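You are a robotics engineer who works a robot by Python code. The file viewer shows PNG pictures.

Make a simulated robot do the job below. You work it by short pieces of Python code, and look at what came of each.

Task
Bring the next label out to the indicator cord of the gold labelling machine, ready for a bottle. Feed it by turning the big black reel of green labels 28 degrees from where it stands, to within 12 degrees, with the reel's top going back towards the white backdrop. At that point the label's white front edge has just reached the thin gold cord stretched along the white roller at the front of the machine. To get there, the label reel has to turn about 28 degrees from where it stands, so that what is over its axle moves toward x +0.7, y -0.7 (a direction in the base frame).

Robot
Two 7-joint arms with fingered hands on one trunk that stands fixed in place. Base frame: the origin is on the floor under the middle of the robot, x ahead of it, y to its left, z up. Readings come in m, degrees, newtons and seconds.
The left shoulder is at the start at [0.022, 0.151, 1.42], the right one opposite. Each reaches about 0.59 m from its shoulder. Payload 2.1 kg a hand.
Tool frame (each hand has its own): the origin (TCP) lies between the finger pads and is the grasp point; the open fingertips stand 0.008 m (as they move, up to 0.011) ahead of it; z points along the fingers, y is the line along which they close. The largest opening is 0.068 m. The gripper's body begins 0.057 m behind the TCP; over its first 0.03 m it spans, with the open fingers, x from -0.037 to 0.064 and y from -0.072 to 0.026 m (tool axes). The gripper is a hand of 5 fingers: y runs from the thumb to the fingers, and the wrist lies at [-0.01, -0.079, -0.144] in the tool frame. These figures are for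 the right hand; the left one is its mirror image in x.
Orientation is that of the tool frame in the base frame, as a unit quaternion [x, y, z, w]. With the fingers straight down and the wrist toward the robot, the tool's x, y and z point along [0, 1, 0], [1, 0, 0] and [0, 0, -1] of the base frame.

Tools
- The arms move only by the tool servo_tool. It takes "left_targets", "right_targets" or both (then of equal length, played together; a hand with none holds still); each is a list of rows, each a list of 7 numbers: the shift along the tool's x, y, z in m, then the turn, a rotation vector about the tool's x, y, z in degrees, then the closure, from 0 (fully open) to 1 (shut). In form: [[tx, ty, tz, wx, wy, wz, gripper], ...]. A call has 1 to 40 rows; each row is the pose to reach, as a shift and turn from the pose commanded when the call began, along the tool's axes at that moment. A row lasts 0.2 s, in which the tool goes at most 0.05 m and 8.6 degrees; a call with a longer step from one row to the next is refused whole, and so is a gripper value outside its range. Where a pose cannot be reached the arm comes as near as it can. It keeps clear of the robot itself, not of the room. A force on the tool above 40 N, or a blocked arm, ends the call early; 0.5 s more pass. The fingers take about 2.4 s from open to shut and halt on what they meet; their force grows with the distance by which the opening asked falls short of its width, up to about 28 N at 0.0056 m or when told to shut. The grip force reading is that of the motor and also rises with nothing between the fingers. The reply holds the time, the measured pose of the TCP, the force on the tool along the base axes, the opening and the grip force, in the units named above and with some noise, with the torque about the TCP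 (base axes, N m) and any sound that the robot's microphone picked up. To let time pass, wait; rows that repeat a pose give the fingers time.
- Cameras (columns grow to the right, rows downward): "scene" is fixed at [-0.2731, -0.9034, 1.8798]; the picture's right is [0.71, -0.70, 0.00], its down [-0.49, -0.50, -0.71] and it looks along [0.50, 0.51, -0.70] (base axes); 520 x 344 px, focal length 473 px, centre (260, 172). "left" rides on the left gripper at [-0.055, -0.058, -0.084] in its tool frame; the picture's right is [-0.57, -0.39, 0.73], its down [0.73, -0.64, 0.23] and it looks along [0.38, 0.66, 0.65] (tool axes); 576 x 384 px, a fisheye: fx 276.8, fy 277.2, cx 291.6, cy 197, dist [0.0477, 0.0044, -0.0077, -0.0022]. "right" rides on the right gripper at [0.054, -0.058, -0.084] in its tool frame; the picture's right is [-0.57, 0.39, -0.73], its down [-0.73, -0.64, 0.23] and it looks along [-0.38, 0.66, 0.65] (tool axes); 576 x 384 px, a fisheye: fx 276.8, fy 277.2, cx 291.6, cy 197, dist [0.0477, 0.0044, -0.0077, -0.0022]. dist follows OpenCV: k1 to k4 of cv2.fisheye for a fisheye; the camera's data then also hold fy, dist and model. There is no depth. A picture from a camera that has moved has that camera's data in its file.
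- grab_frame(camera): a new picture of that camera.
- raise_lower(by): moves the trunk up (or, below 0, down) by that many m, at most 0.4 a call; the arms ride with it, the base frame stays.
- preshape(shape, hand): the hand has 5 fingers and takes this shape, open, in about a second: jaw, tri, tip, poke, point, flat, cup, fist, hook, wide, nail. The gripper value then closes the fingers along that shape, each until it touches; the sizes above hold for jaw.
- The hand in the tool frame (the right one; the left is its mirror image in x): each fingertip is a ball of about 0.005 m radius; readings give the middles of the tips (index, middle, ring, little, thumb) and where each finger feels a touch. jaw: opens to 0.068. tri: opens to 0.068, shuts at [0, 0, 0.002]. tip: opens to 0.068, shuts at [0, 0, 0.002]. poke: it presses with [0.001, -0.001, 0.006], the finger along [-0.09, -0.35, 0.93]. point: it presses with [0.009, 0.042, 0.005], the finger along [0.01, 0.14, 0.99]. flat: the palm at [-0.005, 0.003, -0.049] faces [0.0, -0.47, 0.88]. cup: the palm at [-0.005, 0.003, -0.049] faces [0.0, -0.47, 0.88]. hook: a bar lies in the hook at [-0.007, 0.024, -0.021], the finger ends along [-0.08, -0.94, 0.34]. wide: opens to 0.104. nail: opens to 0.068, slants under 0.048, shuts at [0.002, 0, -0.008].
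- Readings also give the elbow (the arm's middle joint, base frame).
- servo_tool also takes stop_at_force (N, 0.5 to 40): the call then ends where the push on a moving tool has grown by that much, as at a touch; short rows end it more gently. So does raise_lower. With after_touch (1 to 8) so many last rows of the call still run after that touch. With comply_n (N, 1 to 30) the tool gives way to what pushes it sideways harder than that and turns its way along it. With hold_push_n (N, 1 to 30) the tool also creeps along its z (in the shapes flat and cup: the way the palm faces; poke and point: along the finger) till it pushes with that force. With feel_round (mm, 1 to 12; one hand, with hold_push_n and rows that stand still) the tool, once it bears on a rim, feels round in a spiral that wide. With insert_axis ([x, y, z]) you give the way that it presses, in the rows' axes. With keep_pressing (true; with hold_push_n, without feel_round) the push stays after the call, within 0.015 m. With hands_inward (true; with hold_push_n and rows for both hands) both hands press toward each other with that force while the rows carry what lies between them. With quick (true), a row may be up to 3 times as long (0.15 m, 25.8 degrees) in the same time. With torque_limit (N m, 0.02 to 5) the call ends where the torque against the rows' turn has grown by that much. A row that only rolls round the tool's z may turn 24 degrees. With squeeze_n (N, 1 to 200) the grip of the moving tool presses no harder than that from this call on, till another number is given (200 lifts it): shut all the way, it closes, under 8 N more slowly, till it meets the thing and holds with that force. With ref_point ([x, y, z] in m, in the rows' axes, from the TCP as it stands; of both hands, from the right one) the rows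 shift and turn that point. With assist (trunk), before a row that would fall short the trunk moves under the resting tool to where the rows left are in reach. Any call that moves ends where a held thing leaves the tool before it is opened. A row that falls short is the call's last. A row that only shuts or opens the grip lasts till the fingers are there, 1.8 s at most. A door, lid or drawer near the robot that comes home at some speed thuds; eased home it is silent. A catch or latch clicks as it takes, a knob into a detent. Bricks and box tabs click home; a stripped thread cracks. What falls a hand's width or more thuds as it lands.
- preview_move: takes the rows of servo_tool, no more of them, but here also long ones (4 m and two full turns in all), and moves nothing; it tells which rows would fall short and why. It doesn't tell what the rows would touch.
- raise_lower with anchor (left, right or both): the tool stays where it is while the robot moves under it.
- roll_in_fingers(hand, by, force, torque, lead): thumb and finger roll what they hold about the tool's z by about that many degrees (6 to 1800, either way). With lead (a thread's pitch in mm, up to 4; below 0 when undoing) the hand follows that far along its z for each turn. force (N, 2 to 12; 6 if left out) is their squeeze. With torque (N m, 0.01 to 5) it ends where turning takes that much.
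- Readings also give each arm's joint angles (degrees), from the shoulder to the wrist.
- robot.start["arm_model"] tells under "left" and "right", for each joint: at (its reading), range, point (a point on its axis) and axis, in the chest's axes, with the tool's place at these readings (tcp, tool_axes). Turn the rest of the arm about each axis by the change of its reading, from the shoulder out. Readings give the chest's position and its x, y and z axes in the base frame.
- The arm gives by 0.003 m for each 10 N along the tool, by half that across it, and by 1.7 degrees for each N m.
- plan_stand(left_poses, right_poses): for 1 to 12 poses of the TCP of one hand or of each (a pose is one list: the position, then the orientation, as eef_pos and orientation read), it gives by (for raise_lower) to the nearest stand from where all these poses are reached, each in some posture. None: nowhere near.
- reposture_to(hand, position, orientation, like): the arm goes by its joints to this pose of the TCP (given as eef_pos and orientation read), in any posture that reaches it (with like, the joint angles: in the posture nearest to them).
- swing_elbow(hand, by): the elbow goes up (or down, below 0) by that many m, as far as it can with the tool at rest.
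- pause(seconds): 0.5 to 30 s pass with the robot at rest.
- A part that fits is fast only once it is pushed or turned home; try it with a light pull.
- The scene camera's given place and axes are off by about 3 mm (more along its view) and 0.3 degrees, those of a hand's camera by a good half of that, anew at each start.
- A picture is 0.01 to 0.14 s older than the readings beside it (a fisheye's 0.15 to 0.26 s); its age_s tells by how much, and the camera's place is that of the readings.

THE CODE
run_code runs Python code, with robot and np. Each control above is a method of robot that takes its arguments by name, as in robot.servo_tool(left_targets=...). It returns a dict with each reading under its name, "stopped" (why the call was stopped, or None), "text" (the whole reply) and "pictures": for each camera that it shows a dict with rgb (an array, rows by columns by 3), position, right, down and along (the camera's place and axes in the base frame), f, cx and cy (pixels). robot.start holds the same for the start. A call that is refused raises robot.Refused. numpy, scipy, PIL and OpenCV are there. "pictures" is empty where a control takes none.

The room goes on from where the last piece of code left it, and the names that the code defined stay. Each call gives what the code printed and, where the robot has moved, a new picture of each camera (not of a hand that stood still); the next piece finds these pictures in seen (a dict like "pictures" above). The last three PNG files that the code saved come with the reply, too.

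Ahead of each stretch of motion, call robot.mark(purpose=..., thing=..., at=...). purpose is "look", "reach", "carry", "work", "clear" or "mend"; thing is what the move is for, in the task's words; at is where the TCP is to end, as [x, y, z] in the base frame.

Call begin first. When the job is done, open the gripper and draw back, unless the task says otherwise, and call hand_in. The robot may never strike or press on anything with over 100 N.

Request:
begin()

```text
The code runs in /workdir/runs/start0.
t: 0.0
left_eef_pos: [0.2518, -0.0377, 1.1949]
left_orientation: [0.707, 0.707, 0.0, -0.002]
left_contact_force: [0.1, -0.4, -0.2]
left_ft_torque: [0.02, -0.01, -0.03]
left_grip_width: 0.0678
left_gripper_force: 0.0
left_shape: jaw
left_fingertips: [[-0.0037, 0.0383, 0.0025], [0.0068, 0.0384, 0.003], [0.0182, 0.0387, 0.0001], [0.0282, 0.0369, -0.0123], [-0.0001, -0.0386, 0.0009]]
left_joint angles: [26.0, 2.4, -61.4, 123.0, -9.9, -115.1, 56.9]
left_elbow: [0.127, 0.139, 1.2272]
right_eef_pos: [0.1039, -0.3981, 1.1579]
right_orientation: [0.707, 0.707, -0.001, 0.0]
right_contact_force: [0.1, 0.4, -0.8]
right_ft_torque: [0.01, 0.01, -0.03]
right_grip_width: 0.0678
right_gripper_force: 0.0
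right_shape: jaw
right_fingertips: [[0.0039, 0.0382, 0.0027], [-0.007, 0.0387, 0.0031], [-0.0182, 0.0393, 0.0], [-0.0281, 0.0365, -0.0115], [-0.0003, -0.039, 0.0014]]
right_joint angles: [-38.8, 19.7, 70.1, 111.0, 72.3, -80.9, -45.7]
right_elbow: [-0.0974, -0.2478, 1.2627]
trunk travel left (down, up): [-0.659, 0.245]
chest position: [0.0034, -0.0022, 1.4197]
chest axes: [[1.0, 0.0, -0.0087], [0.0, 1.0, 0.0019], [0.0087, -0.0019, 1.0]]
at 0 s; pictures: scene, right, left
```

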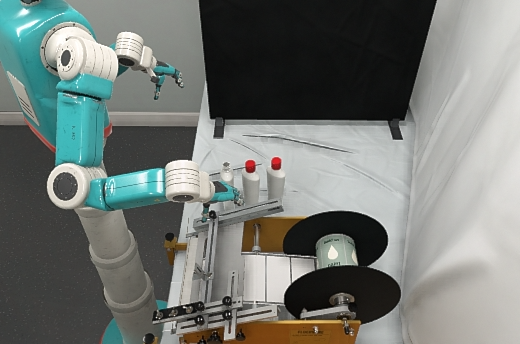

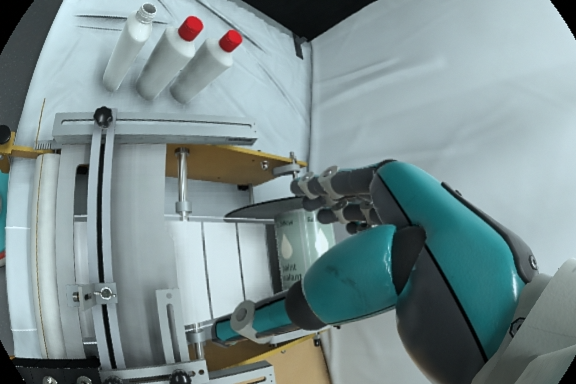

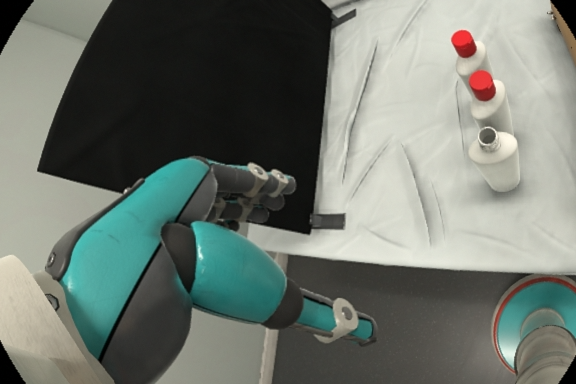

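```python
import numpy as np, cv2
from PIL import Image
S=robot.start
print(S.keys())
for k,p in S['pictures'].items():
    print(k,{a:(b if a!='rgb' else b.shape) for a,b in p.items()})
print(S['arm_model'])
def save(rgb,name,box=None,s=3):
    im=Image.fromarray(rgb)
    if box: im=im.crop(box)
    im=im.resize((im.width*s,im.height*s),Image.LANCZOS); im.save(name)
P0=S['pictures']
save(P0['scene']['rgb'],'a.png',(140,140,420,344),5)
save(P0['right']['rgb'],'b.png',None,3)
```

```text
dict_keys(['stopped', 'text', 't', 'left_eef_pos', 'left_orientation', 'left_contact_force', 'left_ft_torque', 'left_grip_width', 'left_gripper_force', 'left_shape', 'left_fingertips', 'left_joint angles', 'left_elbow', 'right_eef_pos', 'right_orientation', 'right_contact_force', 'right_ft_torque', 'right_grip_width', 'right_gripper_force', 'right_shape', 'right_fingertips', 'right_joint angles', 'right_elbow', 'trunk travel left (down, up)', 'chest position', 'chest axes', 'pictures', 'arm_model'])
scene {'position': array([-0.2731, -0.9034,  1.8798]), 'right': array([ 0.7116, -0.7026,  0.    ]), 'down': array([-0.4932, -0.4995, -0.7122]), 'along': array([ 0.5004,  0.5068, -0.702 ]), 'f': 472.6, 'cx': 260.0, 'cy': 172.0, 'age_s': 0.034, 'rgb': (344, 520, 3)}
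right {'position': array([ 0.0461, -0.3435,  1.2432]), 'right': array([ 0.3876, -0.5679,  0.7262]), 'down': array([-0.641 , -0.7321, -0.2304]), 'along': array([ 0.6625, -0.3762, -0.6478]), 'f': 276.8, 'cx': 291.6, 'cy': 197.0, 'fy': 277.2, 'dist': array([ 0.0477,  0.0044, -0.0077, -0.0022]), 'model': 'fisheye', 'age_s': 0.224, 'rgb': (384, 576, 3)}
left {'position': array([ 0.1933, -0.0946,  1.2792]), 'right': array([-0.3879, -0.5639, -0.729 ]), 'down': array([-0.6406,  0.7337, -0.2266]), 'along': array([ 0.6627,  0.3791, -0.6459]), 'f': 276.8, 'cx': 291.6, 'cy': 197.0, 'fy': 277.2, 'dist': array([ 0.0477,  0.0044, -0.0077, -0.0022]), 'model': 'fisheye', 'age_s': 0.185, 'rgb': (384, 576, 3)}
{'left': {'at': [25.99, 2.37, -61.45, 123.01, -9.86, -115.12, 56.91], 'range': [[-66.0, 170.0], [-23.0, 147.0], [-147.0, 147.0], [2.0, 144.0], [-164.0, 164.0], [-115.0, 115.0], [-172.0, 172.0]], 'point': [[0.0182, 0.0944, 0.0], [0.0182, 0.1536, -0.0001], [0.0469, 0.1562, -0.0589], [0.1253, 0.14, -0.1916], [0.1495, 0.0799, -0.167], [0.1679, -0.024, -0.0793], [0.2014, -0.024, -0.123]], 'axis': [[0.0, -1.0, 0.0019], [0.8983, 0.0008, 0.4393], [-0.4389, -0.0397, 0.8976], [-0.7804, -0.4783, -0.4028], [-0.1343, 0.7573, -0.6391], [-0.6643, -0.5474, -0.509], [-0.6087, 0.0011, 0.7934]], 'slides': [False, False, False, False, False, False, False], 'tcp': [0.2484, -0.0341, -0.2225], 'tool_axes': [[-0.0007, 1.0, -0.0018], [1.0, 0.0007, 0.0087], [0.0087, -0.0018, -1.0]]}, 'right': {'at': [-38.85, 19.7, 70.14, 111.02, 72.3, -80.88, -45.65], 'range': [[-66.0, 170.0], [-23.0, 147.0], [-147.0, 147.0], [2.0, 144.0], [-164.0, 164.0], [-115.0, 115.0], [-172.0, 172.0]], 'point': [[0.0182, -0.089, 0.0004], [0.0182, -0.1481, 0.0005], [-0.0205, -0.1703, -0.0475], [-0.0988, -0.2445, -0.1587], [-0.067, -0.3061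, -0.1566], [0.0212, -0.4027, -0.116], [0.0547, -0.4029, -0.1596]], 'axis': [[0.0, -1.0, 0.0019], [-0.7796, 0.0012, 0.6263], [-0.5896, -0.3385, -0.7333], [-0.6615, -0.3185, 0.6789], [0.644, -0.7051, 0.2967], [-0.5672, -0.7003, -0.4334], [0.609, -0.0024, -0.7931]], 'slides': [False, False, False, False, False, False, False], 'tcp': [0.1018, -0.3933, -0.2591], 'tool_axes': [[0.0, 1.0, -0.003], [1.0, 0.0001, 0.0091], [0.0091, -0.003, -1.0]]}}
at 0 s; pictures: a.png, b.png
```

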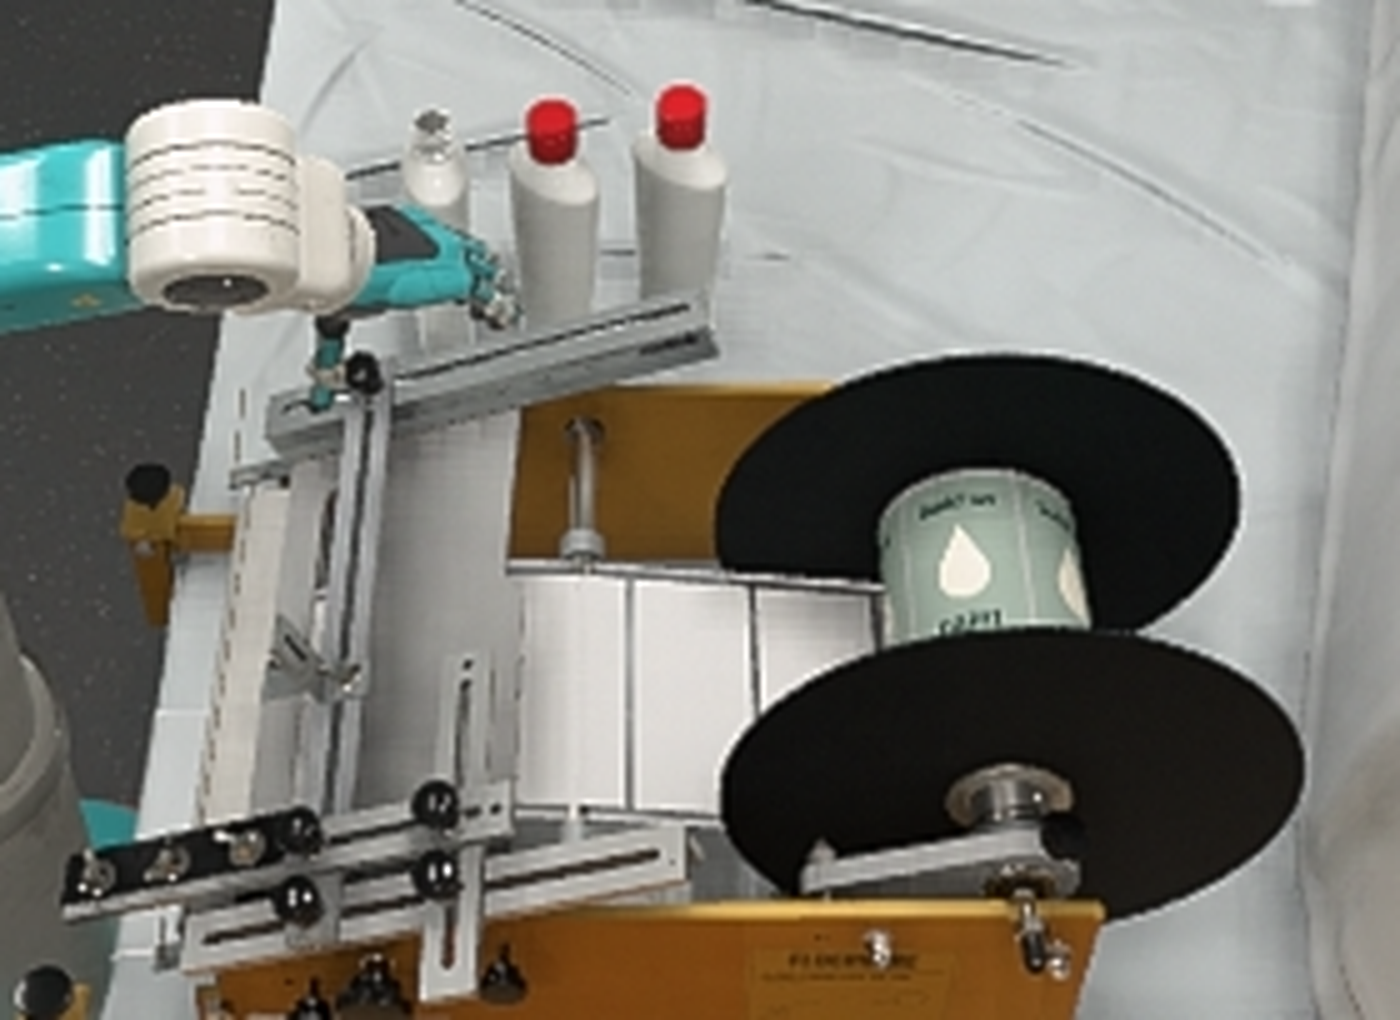

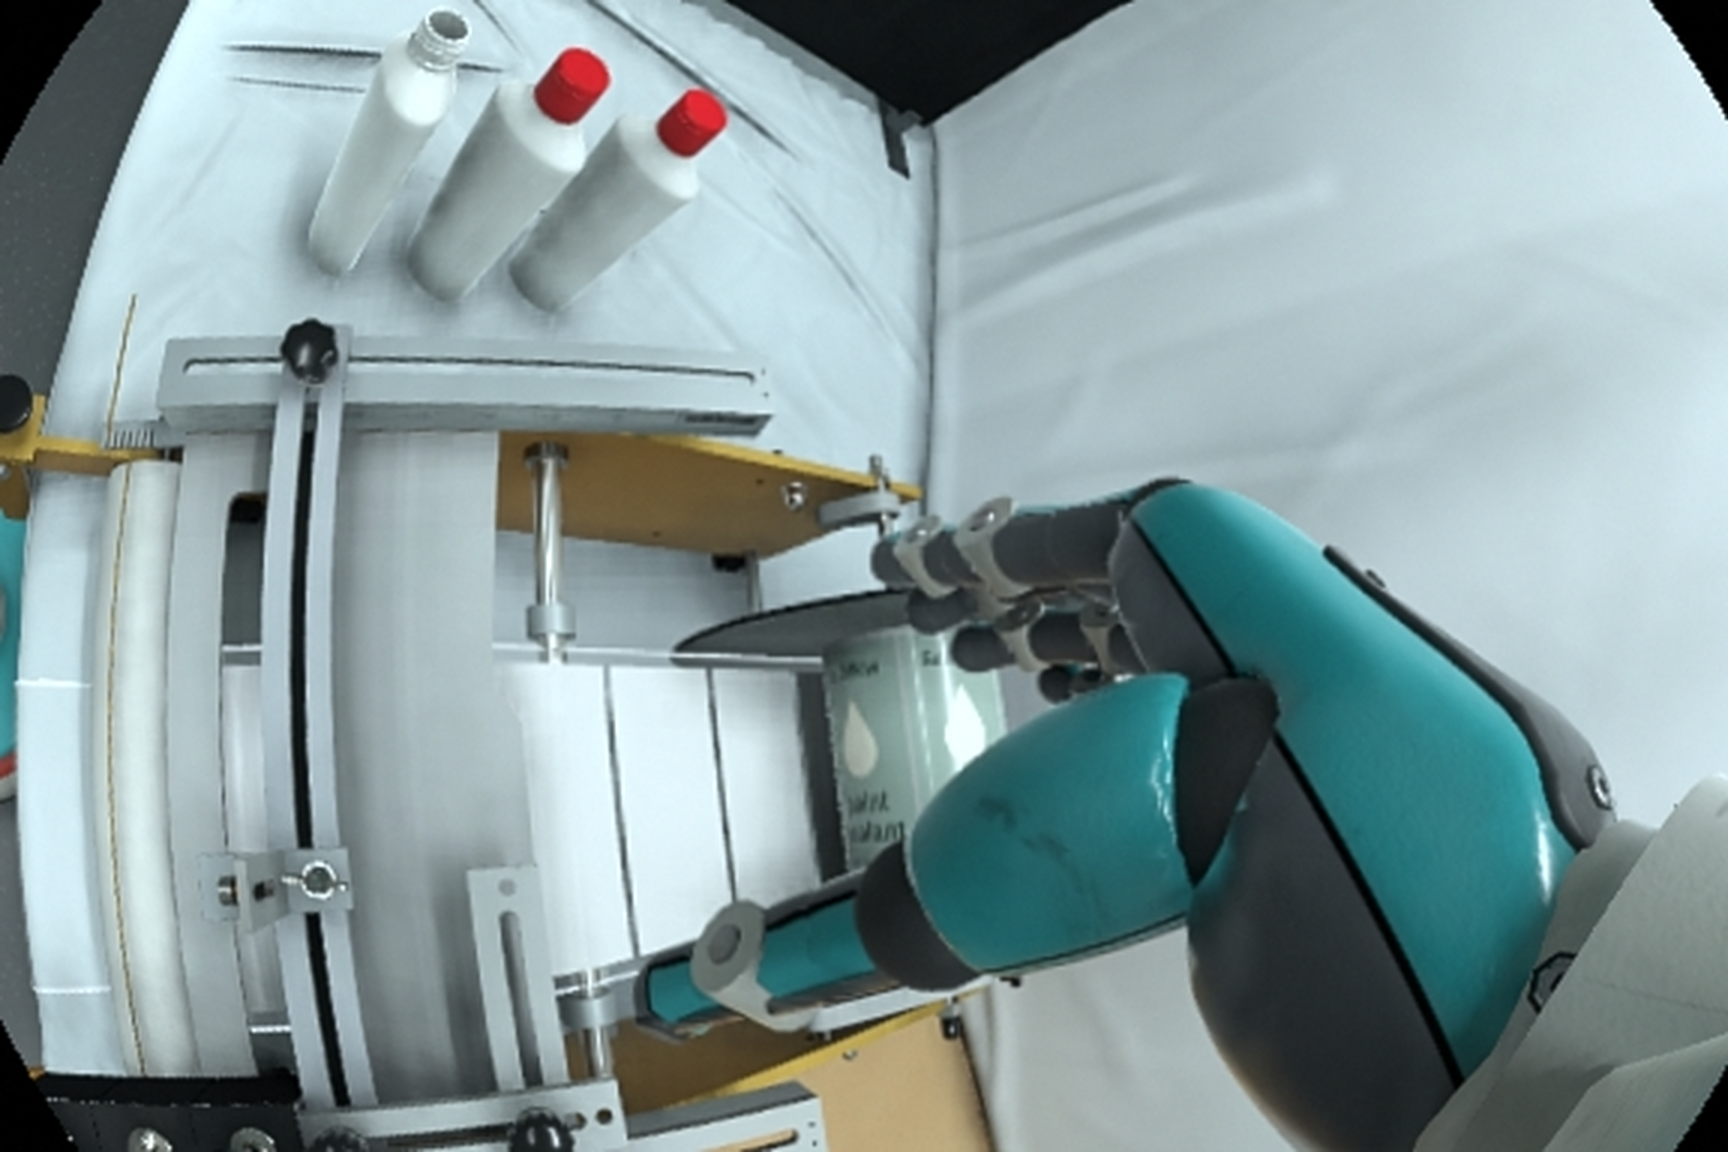

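```python
def avg(cam,n=8):
    fr=[]
    for i in range(n):
        r=robot.grab_frame(camera=cam); p=r['pictures'][cam]; fr.append(p['rgb'].astype(float))
    p=dict(p); p['rgb']=np.clip(np.mean(fr,0)+.5,0,255).astype(np.uint8); return p
def ray(p,u,v):
    if p.get('model')=='fisheye':
        K=np.array([[p['f'],0,p['cx']],[0,p['fy'],p['cy']],[0,0,1]])
        xd=(u-p['cx'])/p['f']; yd=(v-p['cy'])/p['fy']; td=np.hypot(xd,yd); t=td; k=p['dist']
        for i in range(30): t=td/(1+k[0]*t**2+k[1]*t**4+k[2]*t**6+k[3]*t**8)
        d=np.array([np.sin(t)*xd/td,np.sin(t)*yd/td,np.cos(t)])
    else:
        d=np.array([(u-p['cx'])/p['f'],(v-p['cy'])/p['f'],1])
    d=d[0]*p['right']+d[1]*p['down']+d[2]*p['along']
    return np.array(p['position']),d/np.linalg.norm(d)
def proj(p,X):
    X=np.atleast_2d(X)-p['position']
    x=X@p['right'];y=X@p['down'];z=X@p['along']
    if p.get('model')=='fisheye':
        r=np.hypot(x,y);t=np.arctan2(r,z);k=p['dist']
        td=t*(1+k[0]*t**2+k[1]*t**4+k[2]*t**6+k[3]*t**8)
        return np.c_[p['cx']+p['f']*td*x/r,p['cy']+p['fy']*td*y/r]
    return np.c_[p['cx']+p['f']*x/z,p['cy']+p['f']*y/z]
def tri(*rays):
    A=np.zeros((3,3));b=np.zeros(3)
    for o,d in rays:
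        M=np.eye(3)-np.outer(d,d);A+=M;b+=M@o
    X=np.linalg.solve(A,b)
    return X,[np.linalg.norm(np.cross(X-o,d)) for o,d in rays]
sc0=avg('scene'); rc0=avg('right'); lc0=avg('left',3)
def grid(p,box,s,name,step=10,gain=1.0,pts=None):
    im=Image.fromarray(p['rgb']).crop(box); im=im.resize((im.width*s,im.height*s),Image.BICUBIC)
    a=np.array(im)
    if gain!=1: a=(255*(a/255.)**(1/gain)).astype(np.uint8)
    a=np.ascontiguousarray(a)
    if step:
      for u in range((box[0]//step+1)*step,box[2],step):
        x=int((u-box[0]+.5)*s); cv2.line(a,(x,0),(x,8),(255,0,0),1); cv2.putText(a,str(u),(x-12,20),0,.4,(255,0,0),1)
      for v in range((box[1]//step+1)*step,box[3],step):
        y=int((v-box[1]+.5)*s); cv2.line(a,(0,y),(8,y),(255,0,0),1); cv2.putText(a,str(v),(10,y+4),0,.4,(255,0,0),1)
    if pts is not None:
        for u,v in pts:
            if np.isfinite(u): cv2.circle(a,(int((u-box[0]+.5)*s),int((v-box[1]+.5)*s)),2,(255,0,255),-1)
    Image.fromarray(a).save(name)
grid(sc0,(270,195,415,344),8,'a.png',gain=1.6)
grid(rc0,(200,130,360,350),6,'b.png',gain=1.2)
grid(rc0,(0,90,130,384),5,'c.png')
print(robot.grab_frame(camera='scene')['t'])
```

```text
Traceback (most recent call last):
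  File "code2", line 49, in <module>
    print(robot.grab_frame(camera='scene')['t'])
          ~~~~~~~~~~~~~~~~~~~~~~~~~~~~~~~~^^^^^
KeyError: 't'
at 0 s; pictures: a.png, b.png, c.png
```

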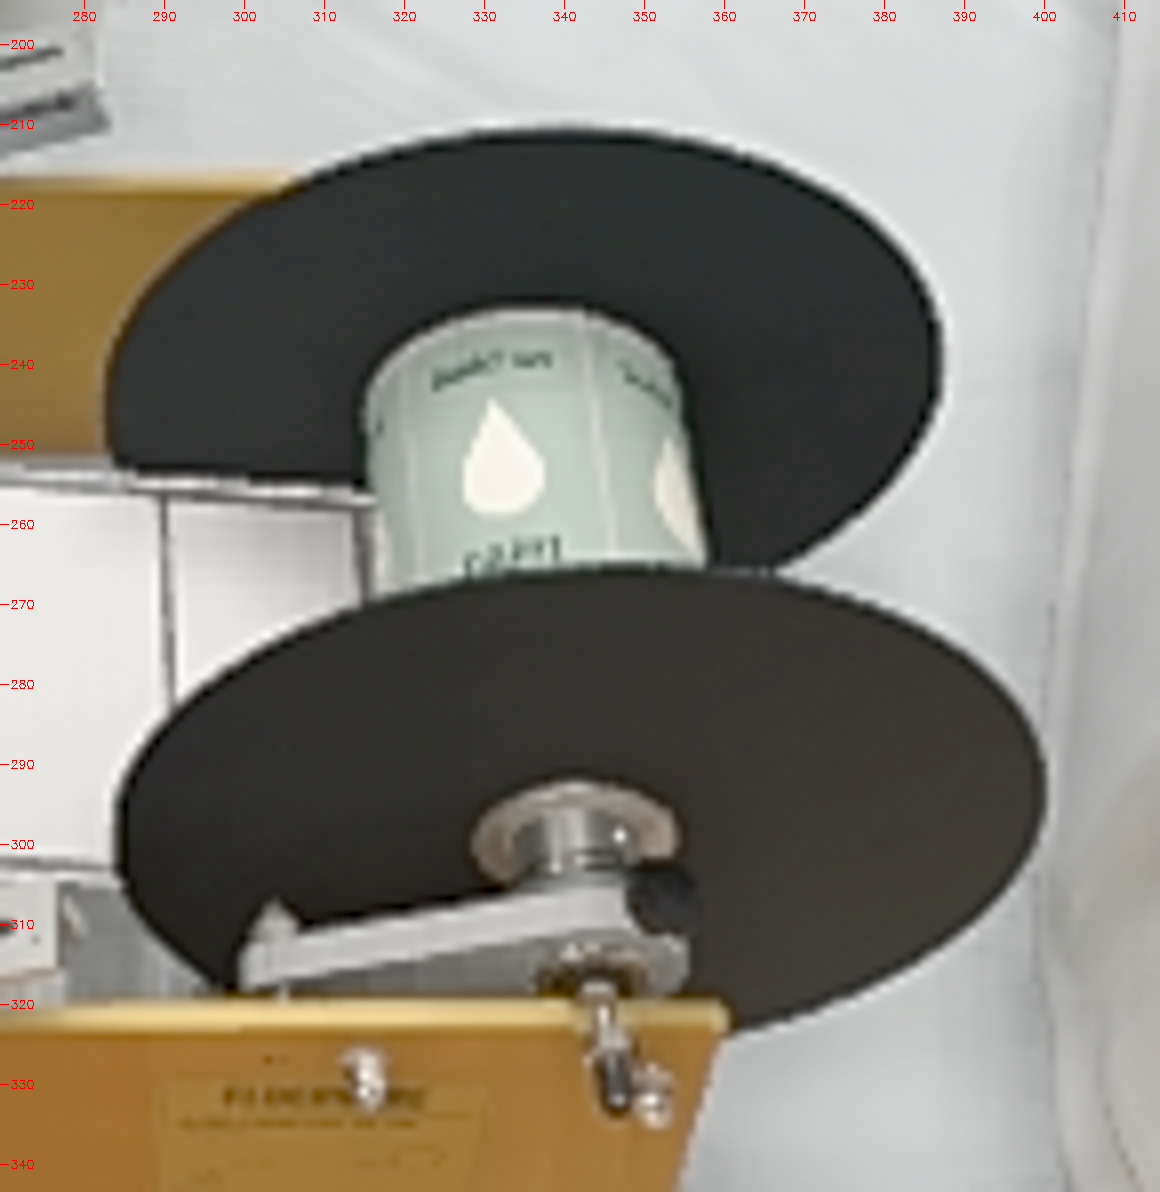

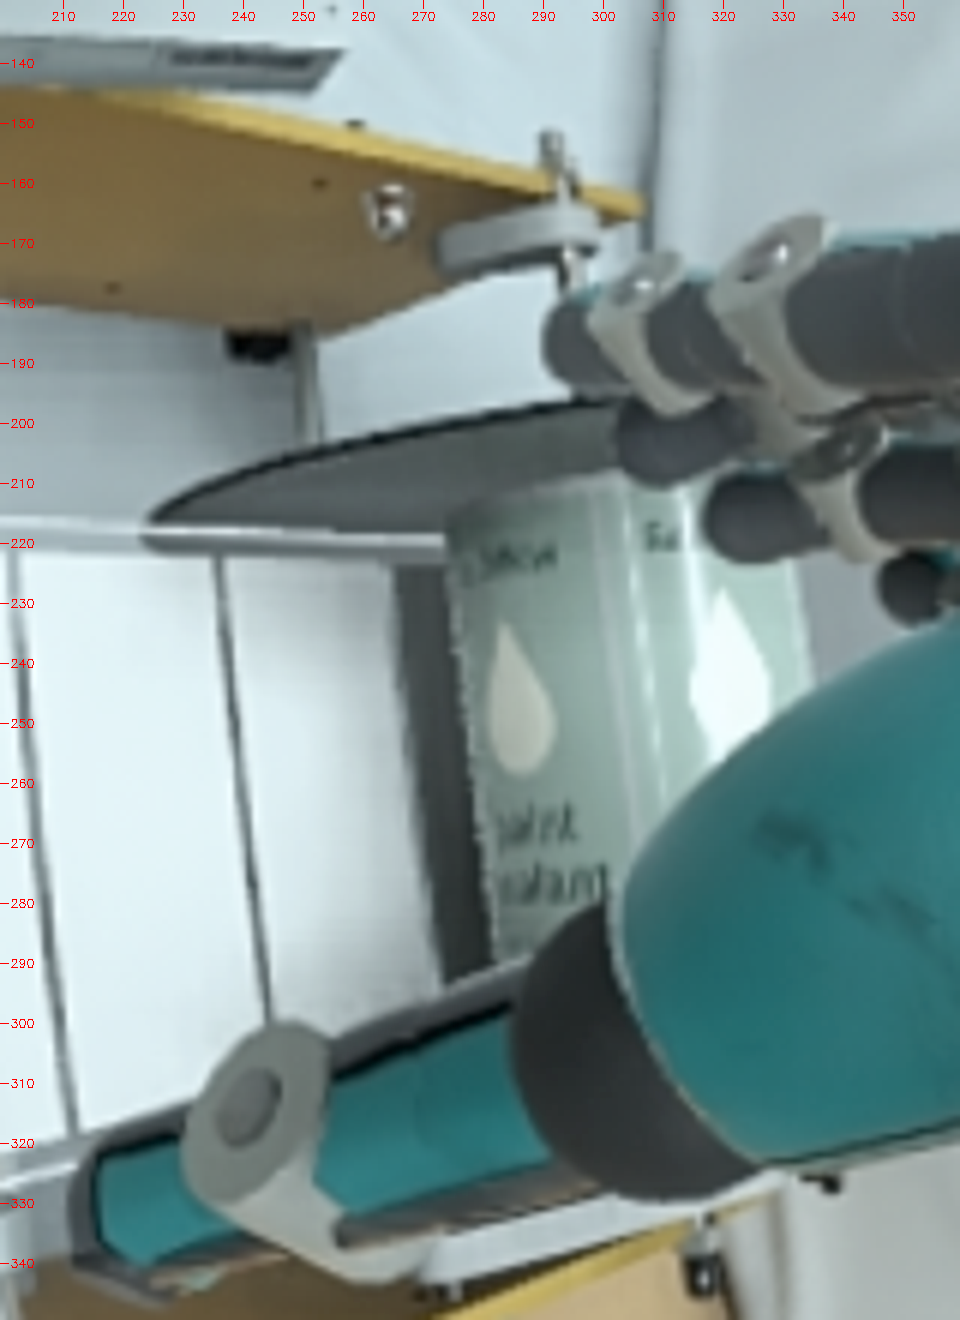

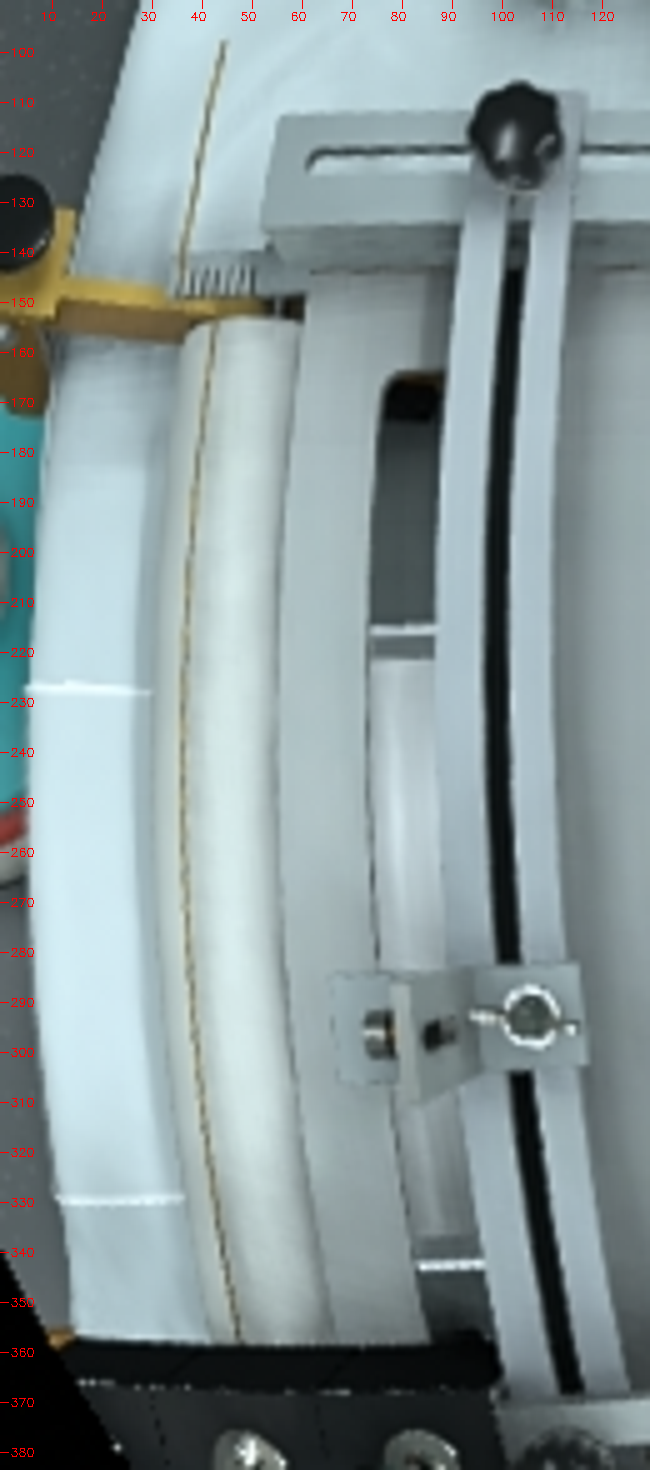

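```python
from scipy.optimize import least_squares
from scipy.ndimage import map_coordinates
from scipy.spatial.transform import Rotation as Rot
def s2(x,y): return (270+x/8-.5,195+y/8-.5)
def r2(x,y): return (200+x/6-.5,130+y/6-.5)
# correspondences
print('drop tip',tri(ray(sc0,*s2(494,399)),ray(rc0,*r2(722,588))))
print('drop tip alt',tri(ray(sc0,*s2(494,399)),ray(rc0,*r2(503,622))))
print('knob',tri(ray(sc0,140+364/5-.5,140+372/5-.5),ray(rc0,310/3-.5,349/3-.5)))
print('cap1',tri(ray(sc0,140+551/5-.5,140+115/5-.5),ray(rc0,583/3-.5,70/3-.5),ray(lc0,481,78)))
print('cap2',tri(ray(sc0,140+682/5-.5,140+100/5-.5),ray(rc0,703/3-.5,110/3-.5),ray(lc0,461,37)))
g=sc0['rgb'].astype(float).mean(2)
def edge_pts(g,c,ax,angs,ell=None):
    out=[]
    for a in angs:
        a=np.radians(a); d=np.array([ax[0]*np.cos(a),ax[1]*np.sin(a)-0.06*ax[0]*np.cos(a)]); L=np.linalg.norm(d); d/=L
        ts=np.arange(L-6,L+6,.1); v=map_coordinates(g,[c[1]+ts*d[1],c[0]+ts*d[0]],order=1)
        lo=np.median(v[:15]);hi=np.median(v[-15:])
        if hi-lo<30: continue
        i=np.argmax(v>(lo+hi)/2); out.append(np.array(c)+ts[i]*d)
    return np.array(out)
far=edge_pts(g,(335,241),(52.5,30),list(range(170,400,6)))
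near=edge_pts(g,(342,296),(58,30),list(range(165,275,6))+list(range(300,425,6)))
farR=np.array([r2(*q) for q in [(139,535),(150,516),(200,489),(260,464),(330,443),(400,428),(500,409),(570,398)]])
def circ(c,yaw,R,n=720):
    a=np.array([np.cos(yaw),np.sin(yaw),0]);b=np.array([a[1],-a[0],0]);t=np.linspace(0,2*np.pi,n)
    return c+R*(np.outer(np.sin(t),b)+np.outer(np.cos(t),[0,0,1]))
def dist(P,C):
    A=C[:-1];B=C[1:];D=B-A
    t=np.clip(((P[:,None]-A)*D).sum(2)/(D*D).sum(1),0,1)
    E=P[:,None]-(A+t[...,None]*D); d=np.linalg.norm(E,axis=2); i=d.argmin(1); k=np.arange(len(P))
    return d[k,i]*np.sign(D[i,0]*E[k,i,1]-D[i,1]*E[k,i,0])
def res(x):
    c=x[:3];yaw,R,w=x[3:];a=np.array([np.cos(yaw),np.sin(yaw),0])
    return np.r_[dist(far,proj(sc0,circ(c,yaw,R))),dist(near,proj(sc0,circ(c-w*a,yaw,R))),dist(farR,proj(rc0,circ(c,yaw,R)))]
o,d=ray(sc0,335,243)
f=least_squares(res,np.r_[o+1.2*d,np.pi/4,.13,.15]); x=f.x
print(x,np.degrees(x[3]),np.std(f.fun),f.fun[-8:])
c=x[:3];yaw,R,w=x[3:];a=np.array([np.cos(yaw),np.sin(yaw),0])
pp=np.r_[circ(c,yaw,R,90),circ(c-w*a,yaw,R,90),[c+t*a for t in np.arange(-.3,.2,.01)]]
grid(sc0,(270,195,415,344),8,'a.png',gain=1.6,pts=proj(sc0,pp))
grid(rc0,(180,130,400,384),5,'b.png',gain=1.2,pts=proj(rc0,pp))
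```

```text
drop tip (array([ 0.30260196, -0.55229618,  1.00096476]), [np.float64(0.0007897237891374959), np.float64(0.0007897237891374265)])
drop tip alt (array([ 0.31076267, -0.5393726 ,  0.95063411]), [np.float64(0.02172042699184204), np.float64(0.021720426991842)])
knob (array([ 0.1909877 , -0.25801048,  0.95337857]), [np.float64(0.0016830788309372554), np.float64(0.0016830788309372786)])
cap1 (array([ 0.36303423, -0.21586383,  0.99219016]), [np.float64(0.0024547224015424663), np.float64(0.0029715920842974513), np.float64(0.0012824372570065413)])
cap2 (array([ 0.42358443, -0.25687068,  0.99038583]), [np.float64(0.002586800759272069), np.float64(0.0029620125000988508), np.float64(0.0016591867323578814)])
[ 0.38082457 -0.51168624  0.88407236  0.8037895   0.13810631  0.15355149] 46.05374588747563 2.0523198177756994 [-11.62554878  -8.345556    -3.53997188   0.55258432   3.46055774
   4.90201031   5.81433434   5.54987426]
at 0 s; pictures: a.png, b.png
```

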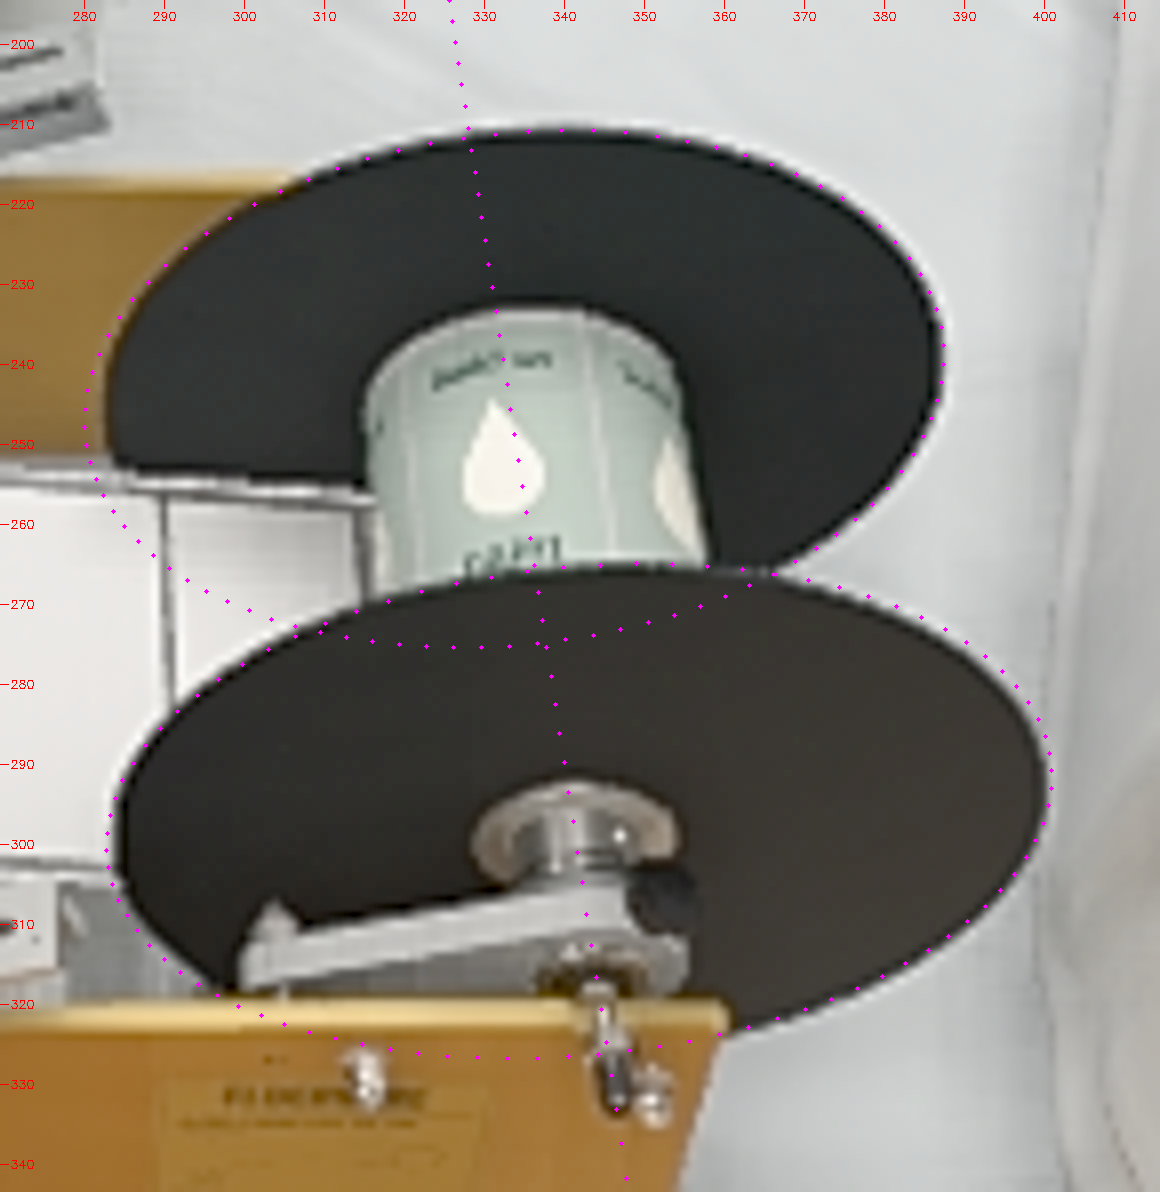

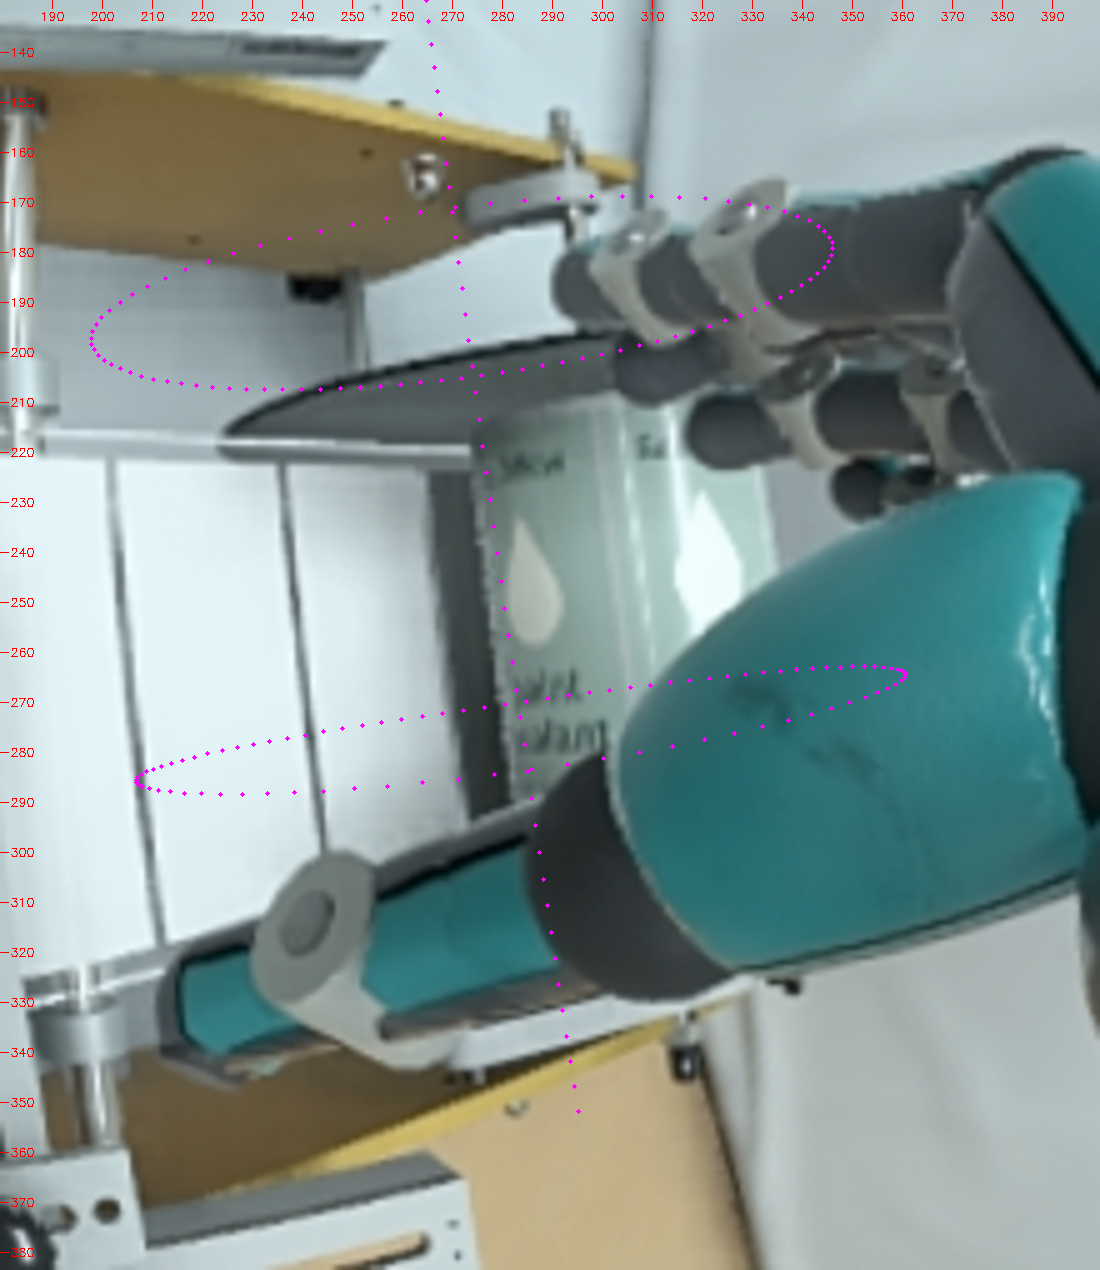

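```python
f=least_squares(res,np.r_[o+1.125*d,np.pi/4,.125,.14],loss='soft_l1',f_scale=.3); x=f.x
print(x,np.degrees(x[3]),np.std(f.fun),f.fun.round(1))
c=x[:3];yaw,R,w=x[3:];a=np.array([np.cos(yaw),np.sin(yaw),0])
pp=np.r_[circ(c,yaw,R,90),circ(c-w*a,yaw,R,90),[c+t*a for t in np.arange(-.3,.2,.01)]]
grid(sc0,(270,195,415,344),8,'a.png',gain=1.6,pts=proj(sc0,pp))
grid(rc0,(180,130,400,384),5,'b.png',gain=1.2,pts=proj(rc0,pp))
```

```text
[ 0.33750482 -0.54006834  0.95605049  0.78122015  0.12663423  0.1444222 ] 44.76061766318241 0.382092420220427 [ 0.3  0.6  0.6  0.1  0.1  0.2  0.1  0.2  0.   0.1 -2.2 -0.2 -0.1 -0.2
  0.   0.1 -0.1  0.   0.  -0.1  0.   0.1  0.   0.1  0.3  0.2  0.2  0.4
  0.3  0.3  0.5  0.4  0.6  0.4  0.3  0.4  0.3  0.1  0.2 -0.2  0.   0.1
  0.2 -0.1 -0.  -0.   0.  -0.1  0.  -0.  -0.1 -0.2 -0.5 -0.4 -0.3 -0.8
 -0.3 -0.5 -0.3 -0.  -0.2 -0.   0.   0.1  0.  -0.1 -0.  -0.1 -0.1 -0.4
 -0.4 -0.5 -0.4 -0.6 -0.6 -0.4 -0.5 -0.6 -0.8 -0.7  0.2  0.6  0.1 -0.2
 -0.1 -0.1 -0.1]
at 0 s; pictures: a.png, b.png
```

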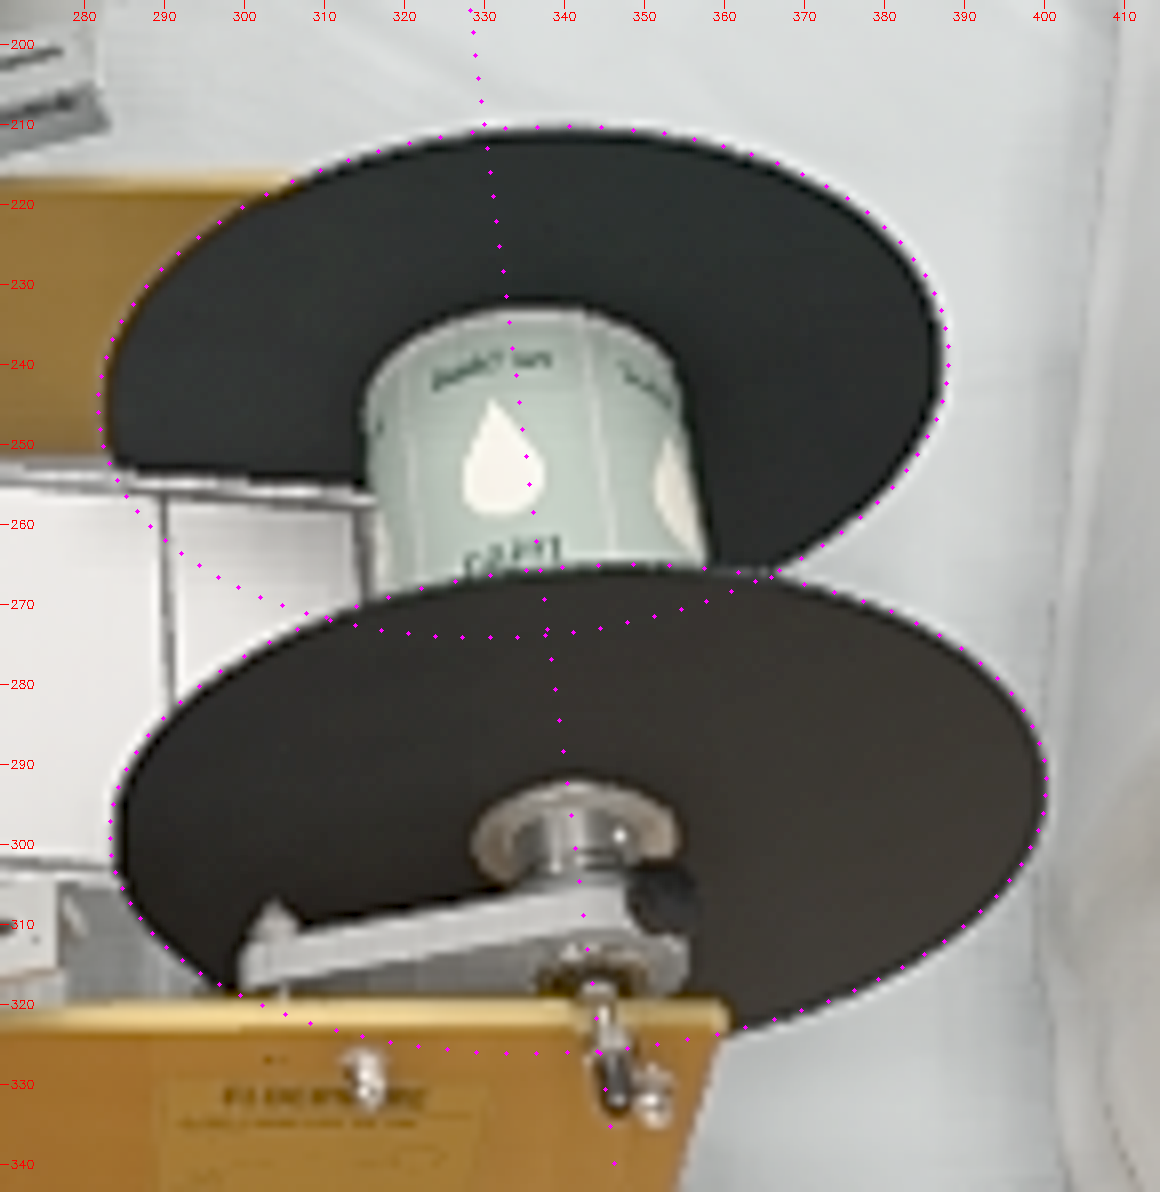

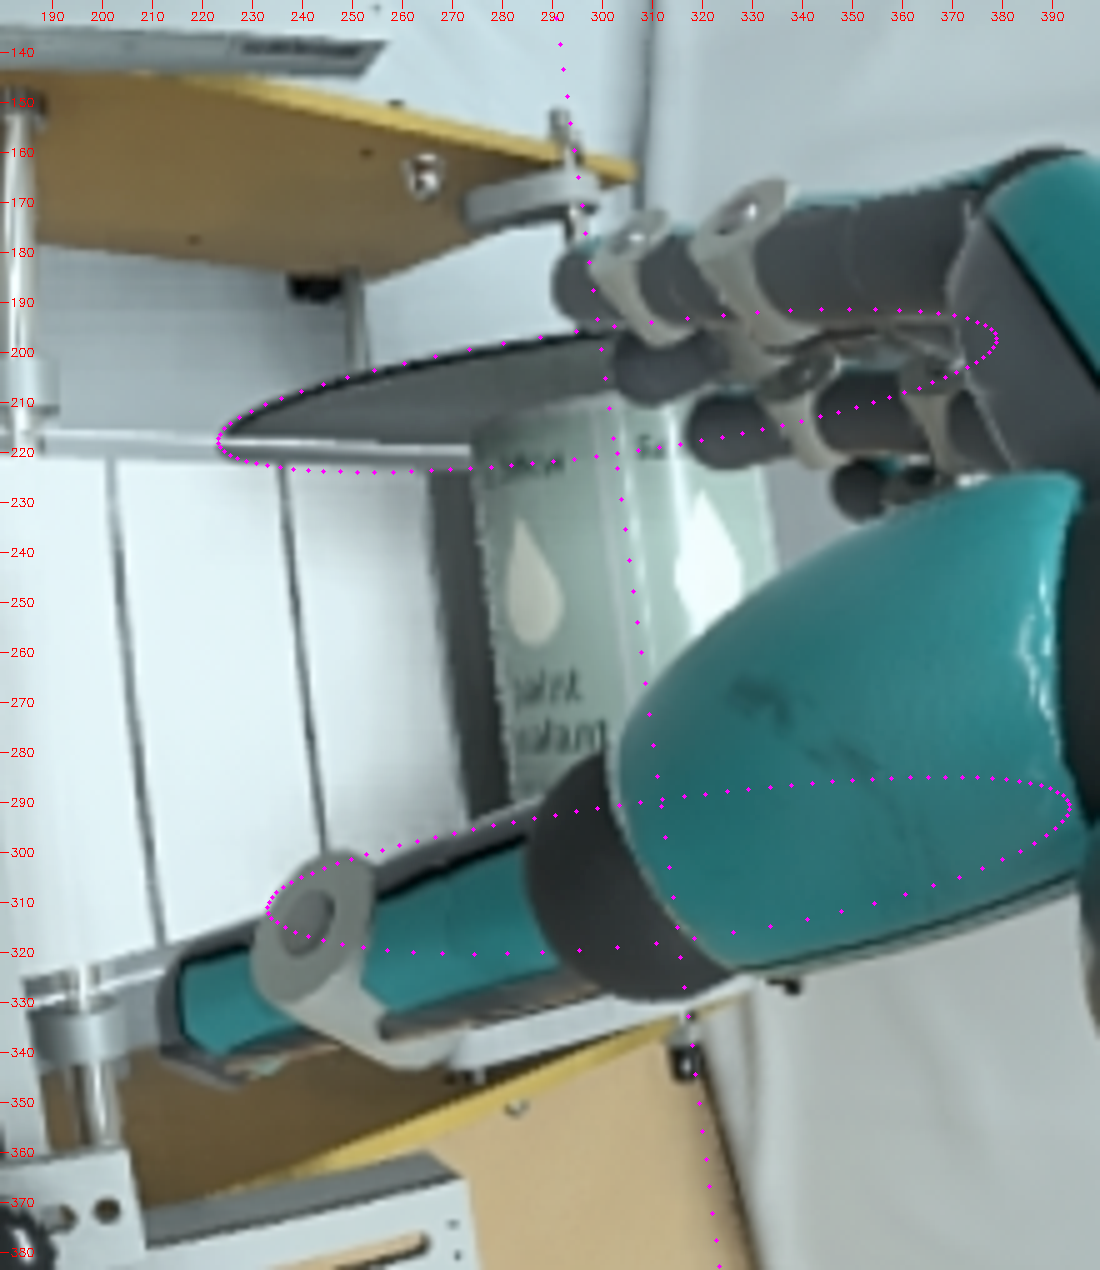

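```python
Z=np.array([0,0,1.]); b=np.array([a[1],-a[0],0])
def pose(th,phi,r,da=0):
    t=np.radians(th);p=np.radians(phi)
    pos=c+r*(np.sin(t)*b+np.cos(t)*Z)+da*a
    z=-(np.sin(p)*b+np.cos(p)*Z); y=a; xx=np.cross(y,z)
    return pos,Rot.from_matrix(np.c_[xx,y,z])
def pl(P): return list(map(float,np.r_[P[0],P[1].as_quat()]))
M=S['arm_model']['right']
def fk(q):
    Rm=np.eye(3);t=np.zeros(3);pts=[]
    for i in range(7):
        p=np.array(M['point'][i]);pts.append(Rm@p+t)
        Ri=Rot.from_rotvec(np.array(M['axis'][i])*np.radians(q[i]-M['at'][i])).as_matrix()
        t=Rm@(p-Ri@p)+t;Rm=Rm@Ri
    return Rm@np.array(M['tcp'])+t,Rm@np.array(M['tool_axes']).T,np.array(pts)
CA=np.array(S['chest axes']).T; CP=np.array(S['chest position'])
rng=np.array(M['range'])
def ik(P,dz,q0):
    def r(q):
        p,Rm,_=fk(q); p=CA@p+CP+dz*Z
        return np.r_[(p-P[0])*1000,np.degrees((Rot.from_matrix(CA@Rm)*P[1].inv()).as_rotvec())*3,(q-q0)*.01]
    f=least_squares(r,np.clip(q0,rng[:,0]+.1,rng[:,1]-.1),bounds=(rng[:,0],rng[:,1]))
    return f.x,np.linalg.norm(f.fun[:6]),CA@fk(f.x)[2][3]+CP+dz*Z
q0=np.array(M['at'])
for th,phi in [(-45,-45),(-50,-60),(-55,-55),(-55,-70),(-60,-60),(-65,-65),(-60,-75)]:
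    ps=[pose(th,phi,.165),pose(th,phi,.108),pose(th+28,phi+28,.108),pose(th+28,phi+28,.165)]
    r=robot.plan_stand(right_poses=[pl(p) for p in ps]); print(th,phi,r['text'])
    for dz in(-.12,-.16):
        q=q0
        for p in ps[:3]:
            q,e,el=ik(p,dz,q); print('   ',dz,q.round(0),round(e,1),el.round(3))
```

```text
-45 -45 by: None
    -0.12 [ -16.   39.   52.   88.   76.  -65. -105.] 0.0 [-0.007 -0.303  1.144]
    -0.12 [   0.   43.   43.   62.   77.  -61. -122.] 0.0 [ 0.04  -0.312  1.151]
    -0.12 [  52.   57.   17.   14.   56.  -74. -116.] 30.8 [ 0.124 -0.338  1.25 ]
    -0.16 [-19.  44.  55.  93.  78. -68. -97.] 0.0 [-0.012 -0.316  1.12 ]
    -0.16 [  -5.   47.   44.   71.   79.  -63. -111.] 0.0 [ 0.027 -0.322  1.123]
    -0.16 [  61.   60.   11.   14.   54.  -79. -113.] 25.5 [ 0.125 -0.342  1.229]
-50 -60 by: None
    -0.12 [ -16.   26.   56.   94.   78.  -57. -124.] 0.0 [-0.018 -0.264  1.116]
    -0.12 [  -2.   32.   51.   68.   81.  -55. -141.] 0.0 [ 0.029 -0.282  1.124]
    -0.12 [  46.   57.   27.   14.   59.  -70. -130.] 3.7 [ 0.116 -0.339  1.239]
    -0.16 [ -20.   30.   58.  101.   77.  -58. -113.] 0.0 [-0.027 -0.279  1.088]
    -0.16 [  -8.   35.   51.   78.   80.  -55. -128.] 0.0 [ 0.014 -0.292  1.092]
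    -0.16 [  39.   59.   24.   30.   65.  -77. -118.] 0.0 [ 0.105 -0.342  1.193]
-55 -55 by: None
    -0.12 [ -18.   26.   55.   94.   77.  -58. -119.] 0.0 [-0.023 -0.266  1.118]
    -0.12 [  -4.   33.   49.   68.   80.  -56. -135.] 0.0 [ 0.026 -0.286  1.127]
    -0.12 [  47.   57.   25.   14.   58.  -72. -126.] 5.3 [ 0.117 -0.339  1.24 ]
    -0.16 [ -21.   31.   57.  101.   77.  -60. -109.] 0.0 [-0.031 -0.28   1.09 ]
    -0.16 [  -9.   37.   50.   78.   79.  -57. -123.] 0.0 [ 0.012 -0.296  1.095]
    -0.16 [  45.   59.   22.   25.   61.  -80. -117.] 0.0 [ 0.111 -0.343  1.202]
-55 -70 by: -0.2
    -0.12 [ -12.   16.   61.   93.   82.  -56. -144.] 0.0 [-0.011 -0.232  1.098]
    -0.12 [   0.   25.   58.   66.   86.  -55. -160.] 0.0 [ 0.034 -0.262  1.111]
    -0.12 [  17.   49.   40.   46.   70.  -67. -124.] 0.0 [ 0.078 -0.325  1.179]
    -0.16 [ -17.   20.   60.  101.   81.  -55. -131.] 0.0 [-0.025 -0.246  1.067]
    -0.16 [  -5.   27.   56.   78.   84.  -54. -145.] 0.0 [ 0.018 -0.268  1.074]
    -0.16 [  12.   53.   38.   56.   74.  -69. -114.] 0.0 [ 0.065 -0.334  1.147]
-60 -60 by: -0.2
    -0.12 [ -17.   20.   57.   94.   79.  -56. -130.] 0.0 [-0.024 -0.246  1.107]
    -0.12 [  -3.   29.   53.   68.   81.  -55. -144.] 0.0 [ 0.025 -0.273  1.118]
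    -0.12 [  25.   53.   32.   36.   68.  -72. -120.] 0.0 [ 0.091 -0.333  1.2  ]
    -0.16 [ -21.   24.   58.  102.   78.  -57. -118.] 0.0 [-0.035 -0.26   1.078]
    -0.16 [  -8.   32.   52.   79.   80.  -55. -131.] 0.0 [ 0.01  -0.282  1.084]
    -0.16 [  19.   57.   31.   47.   73.  -76. -109.] 0.0 [ 0.077 -0.341  1.165]
-65 -65 by: -0.2
    -0.12 [ -14.   15.   60.   92.   81.  -56. -142.] 0.0 [-0.019 -0.227  1.098]
    -0.12 [  -2.   25.   57.   66.   84.  -55. -155.] 0.0 [ 0.029 -0.261  1.11 ]
    -0.12 [  13.   48.   40.   50.   70.  -70. -119.] 0.0 [ 0.07  -0.324  1.173]
    -0.16 [ -19.   18.   59.  101.   80.  -56. -129.] 0.0 [-0.033 -0.239  1.066]
    -0.16 [  -7.   27.   55.   78.   82.  -54. -141.] 0.0 [ 0.012 -0.267  1.074]
    -0.16 [   8.   53.   39.   59.   74.  -72. -109.] 0.0 [ 0.057 -0.334  1.143]
-60 -75 by: -0.2
    -0.12 [  -9.   11.   65.   90.   86.  -58. -157.] 0.0 [-0.002 -0.214  1.091]
    -0.12 [   3.   22.   63.   63.   88.  -58. -171.] 0.0 [ 0.041 -0.252  1.106]
    -0.12 [  11.   42.   48.   56.   68.  -67. -127.] 0.0 [ 0.067 -0.311  1.157]
    -0.16 [ -14.   14.   63.  100.   84.  -56. -143.] 0.0 [-0.018 -0.224  1.057]
    -0.16 [  -3.   22.   60.   77.   86.  -55. -157.] 0.0 [ 0.024 -0.254  1.066]
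    -0.16 [   7.   47.   46.   65.   71.  -68. -116.] 0.0 [ 0.054 -0.322  1.126]
at 0 s; pictures: scene
```

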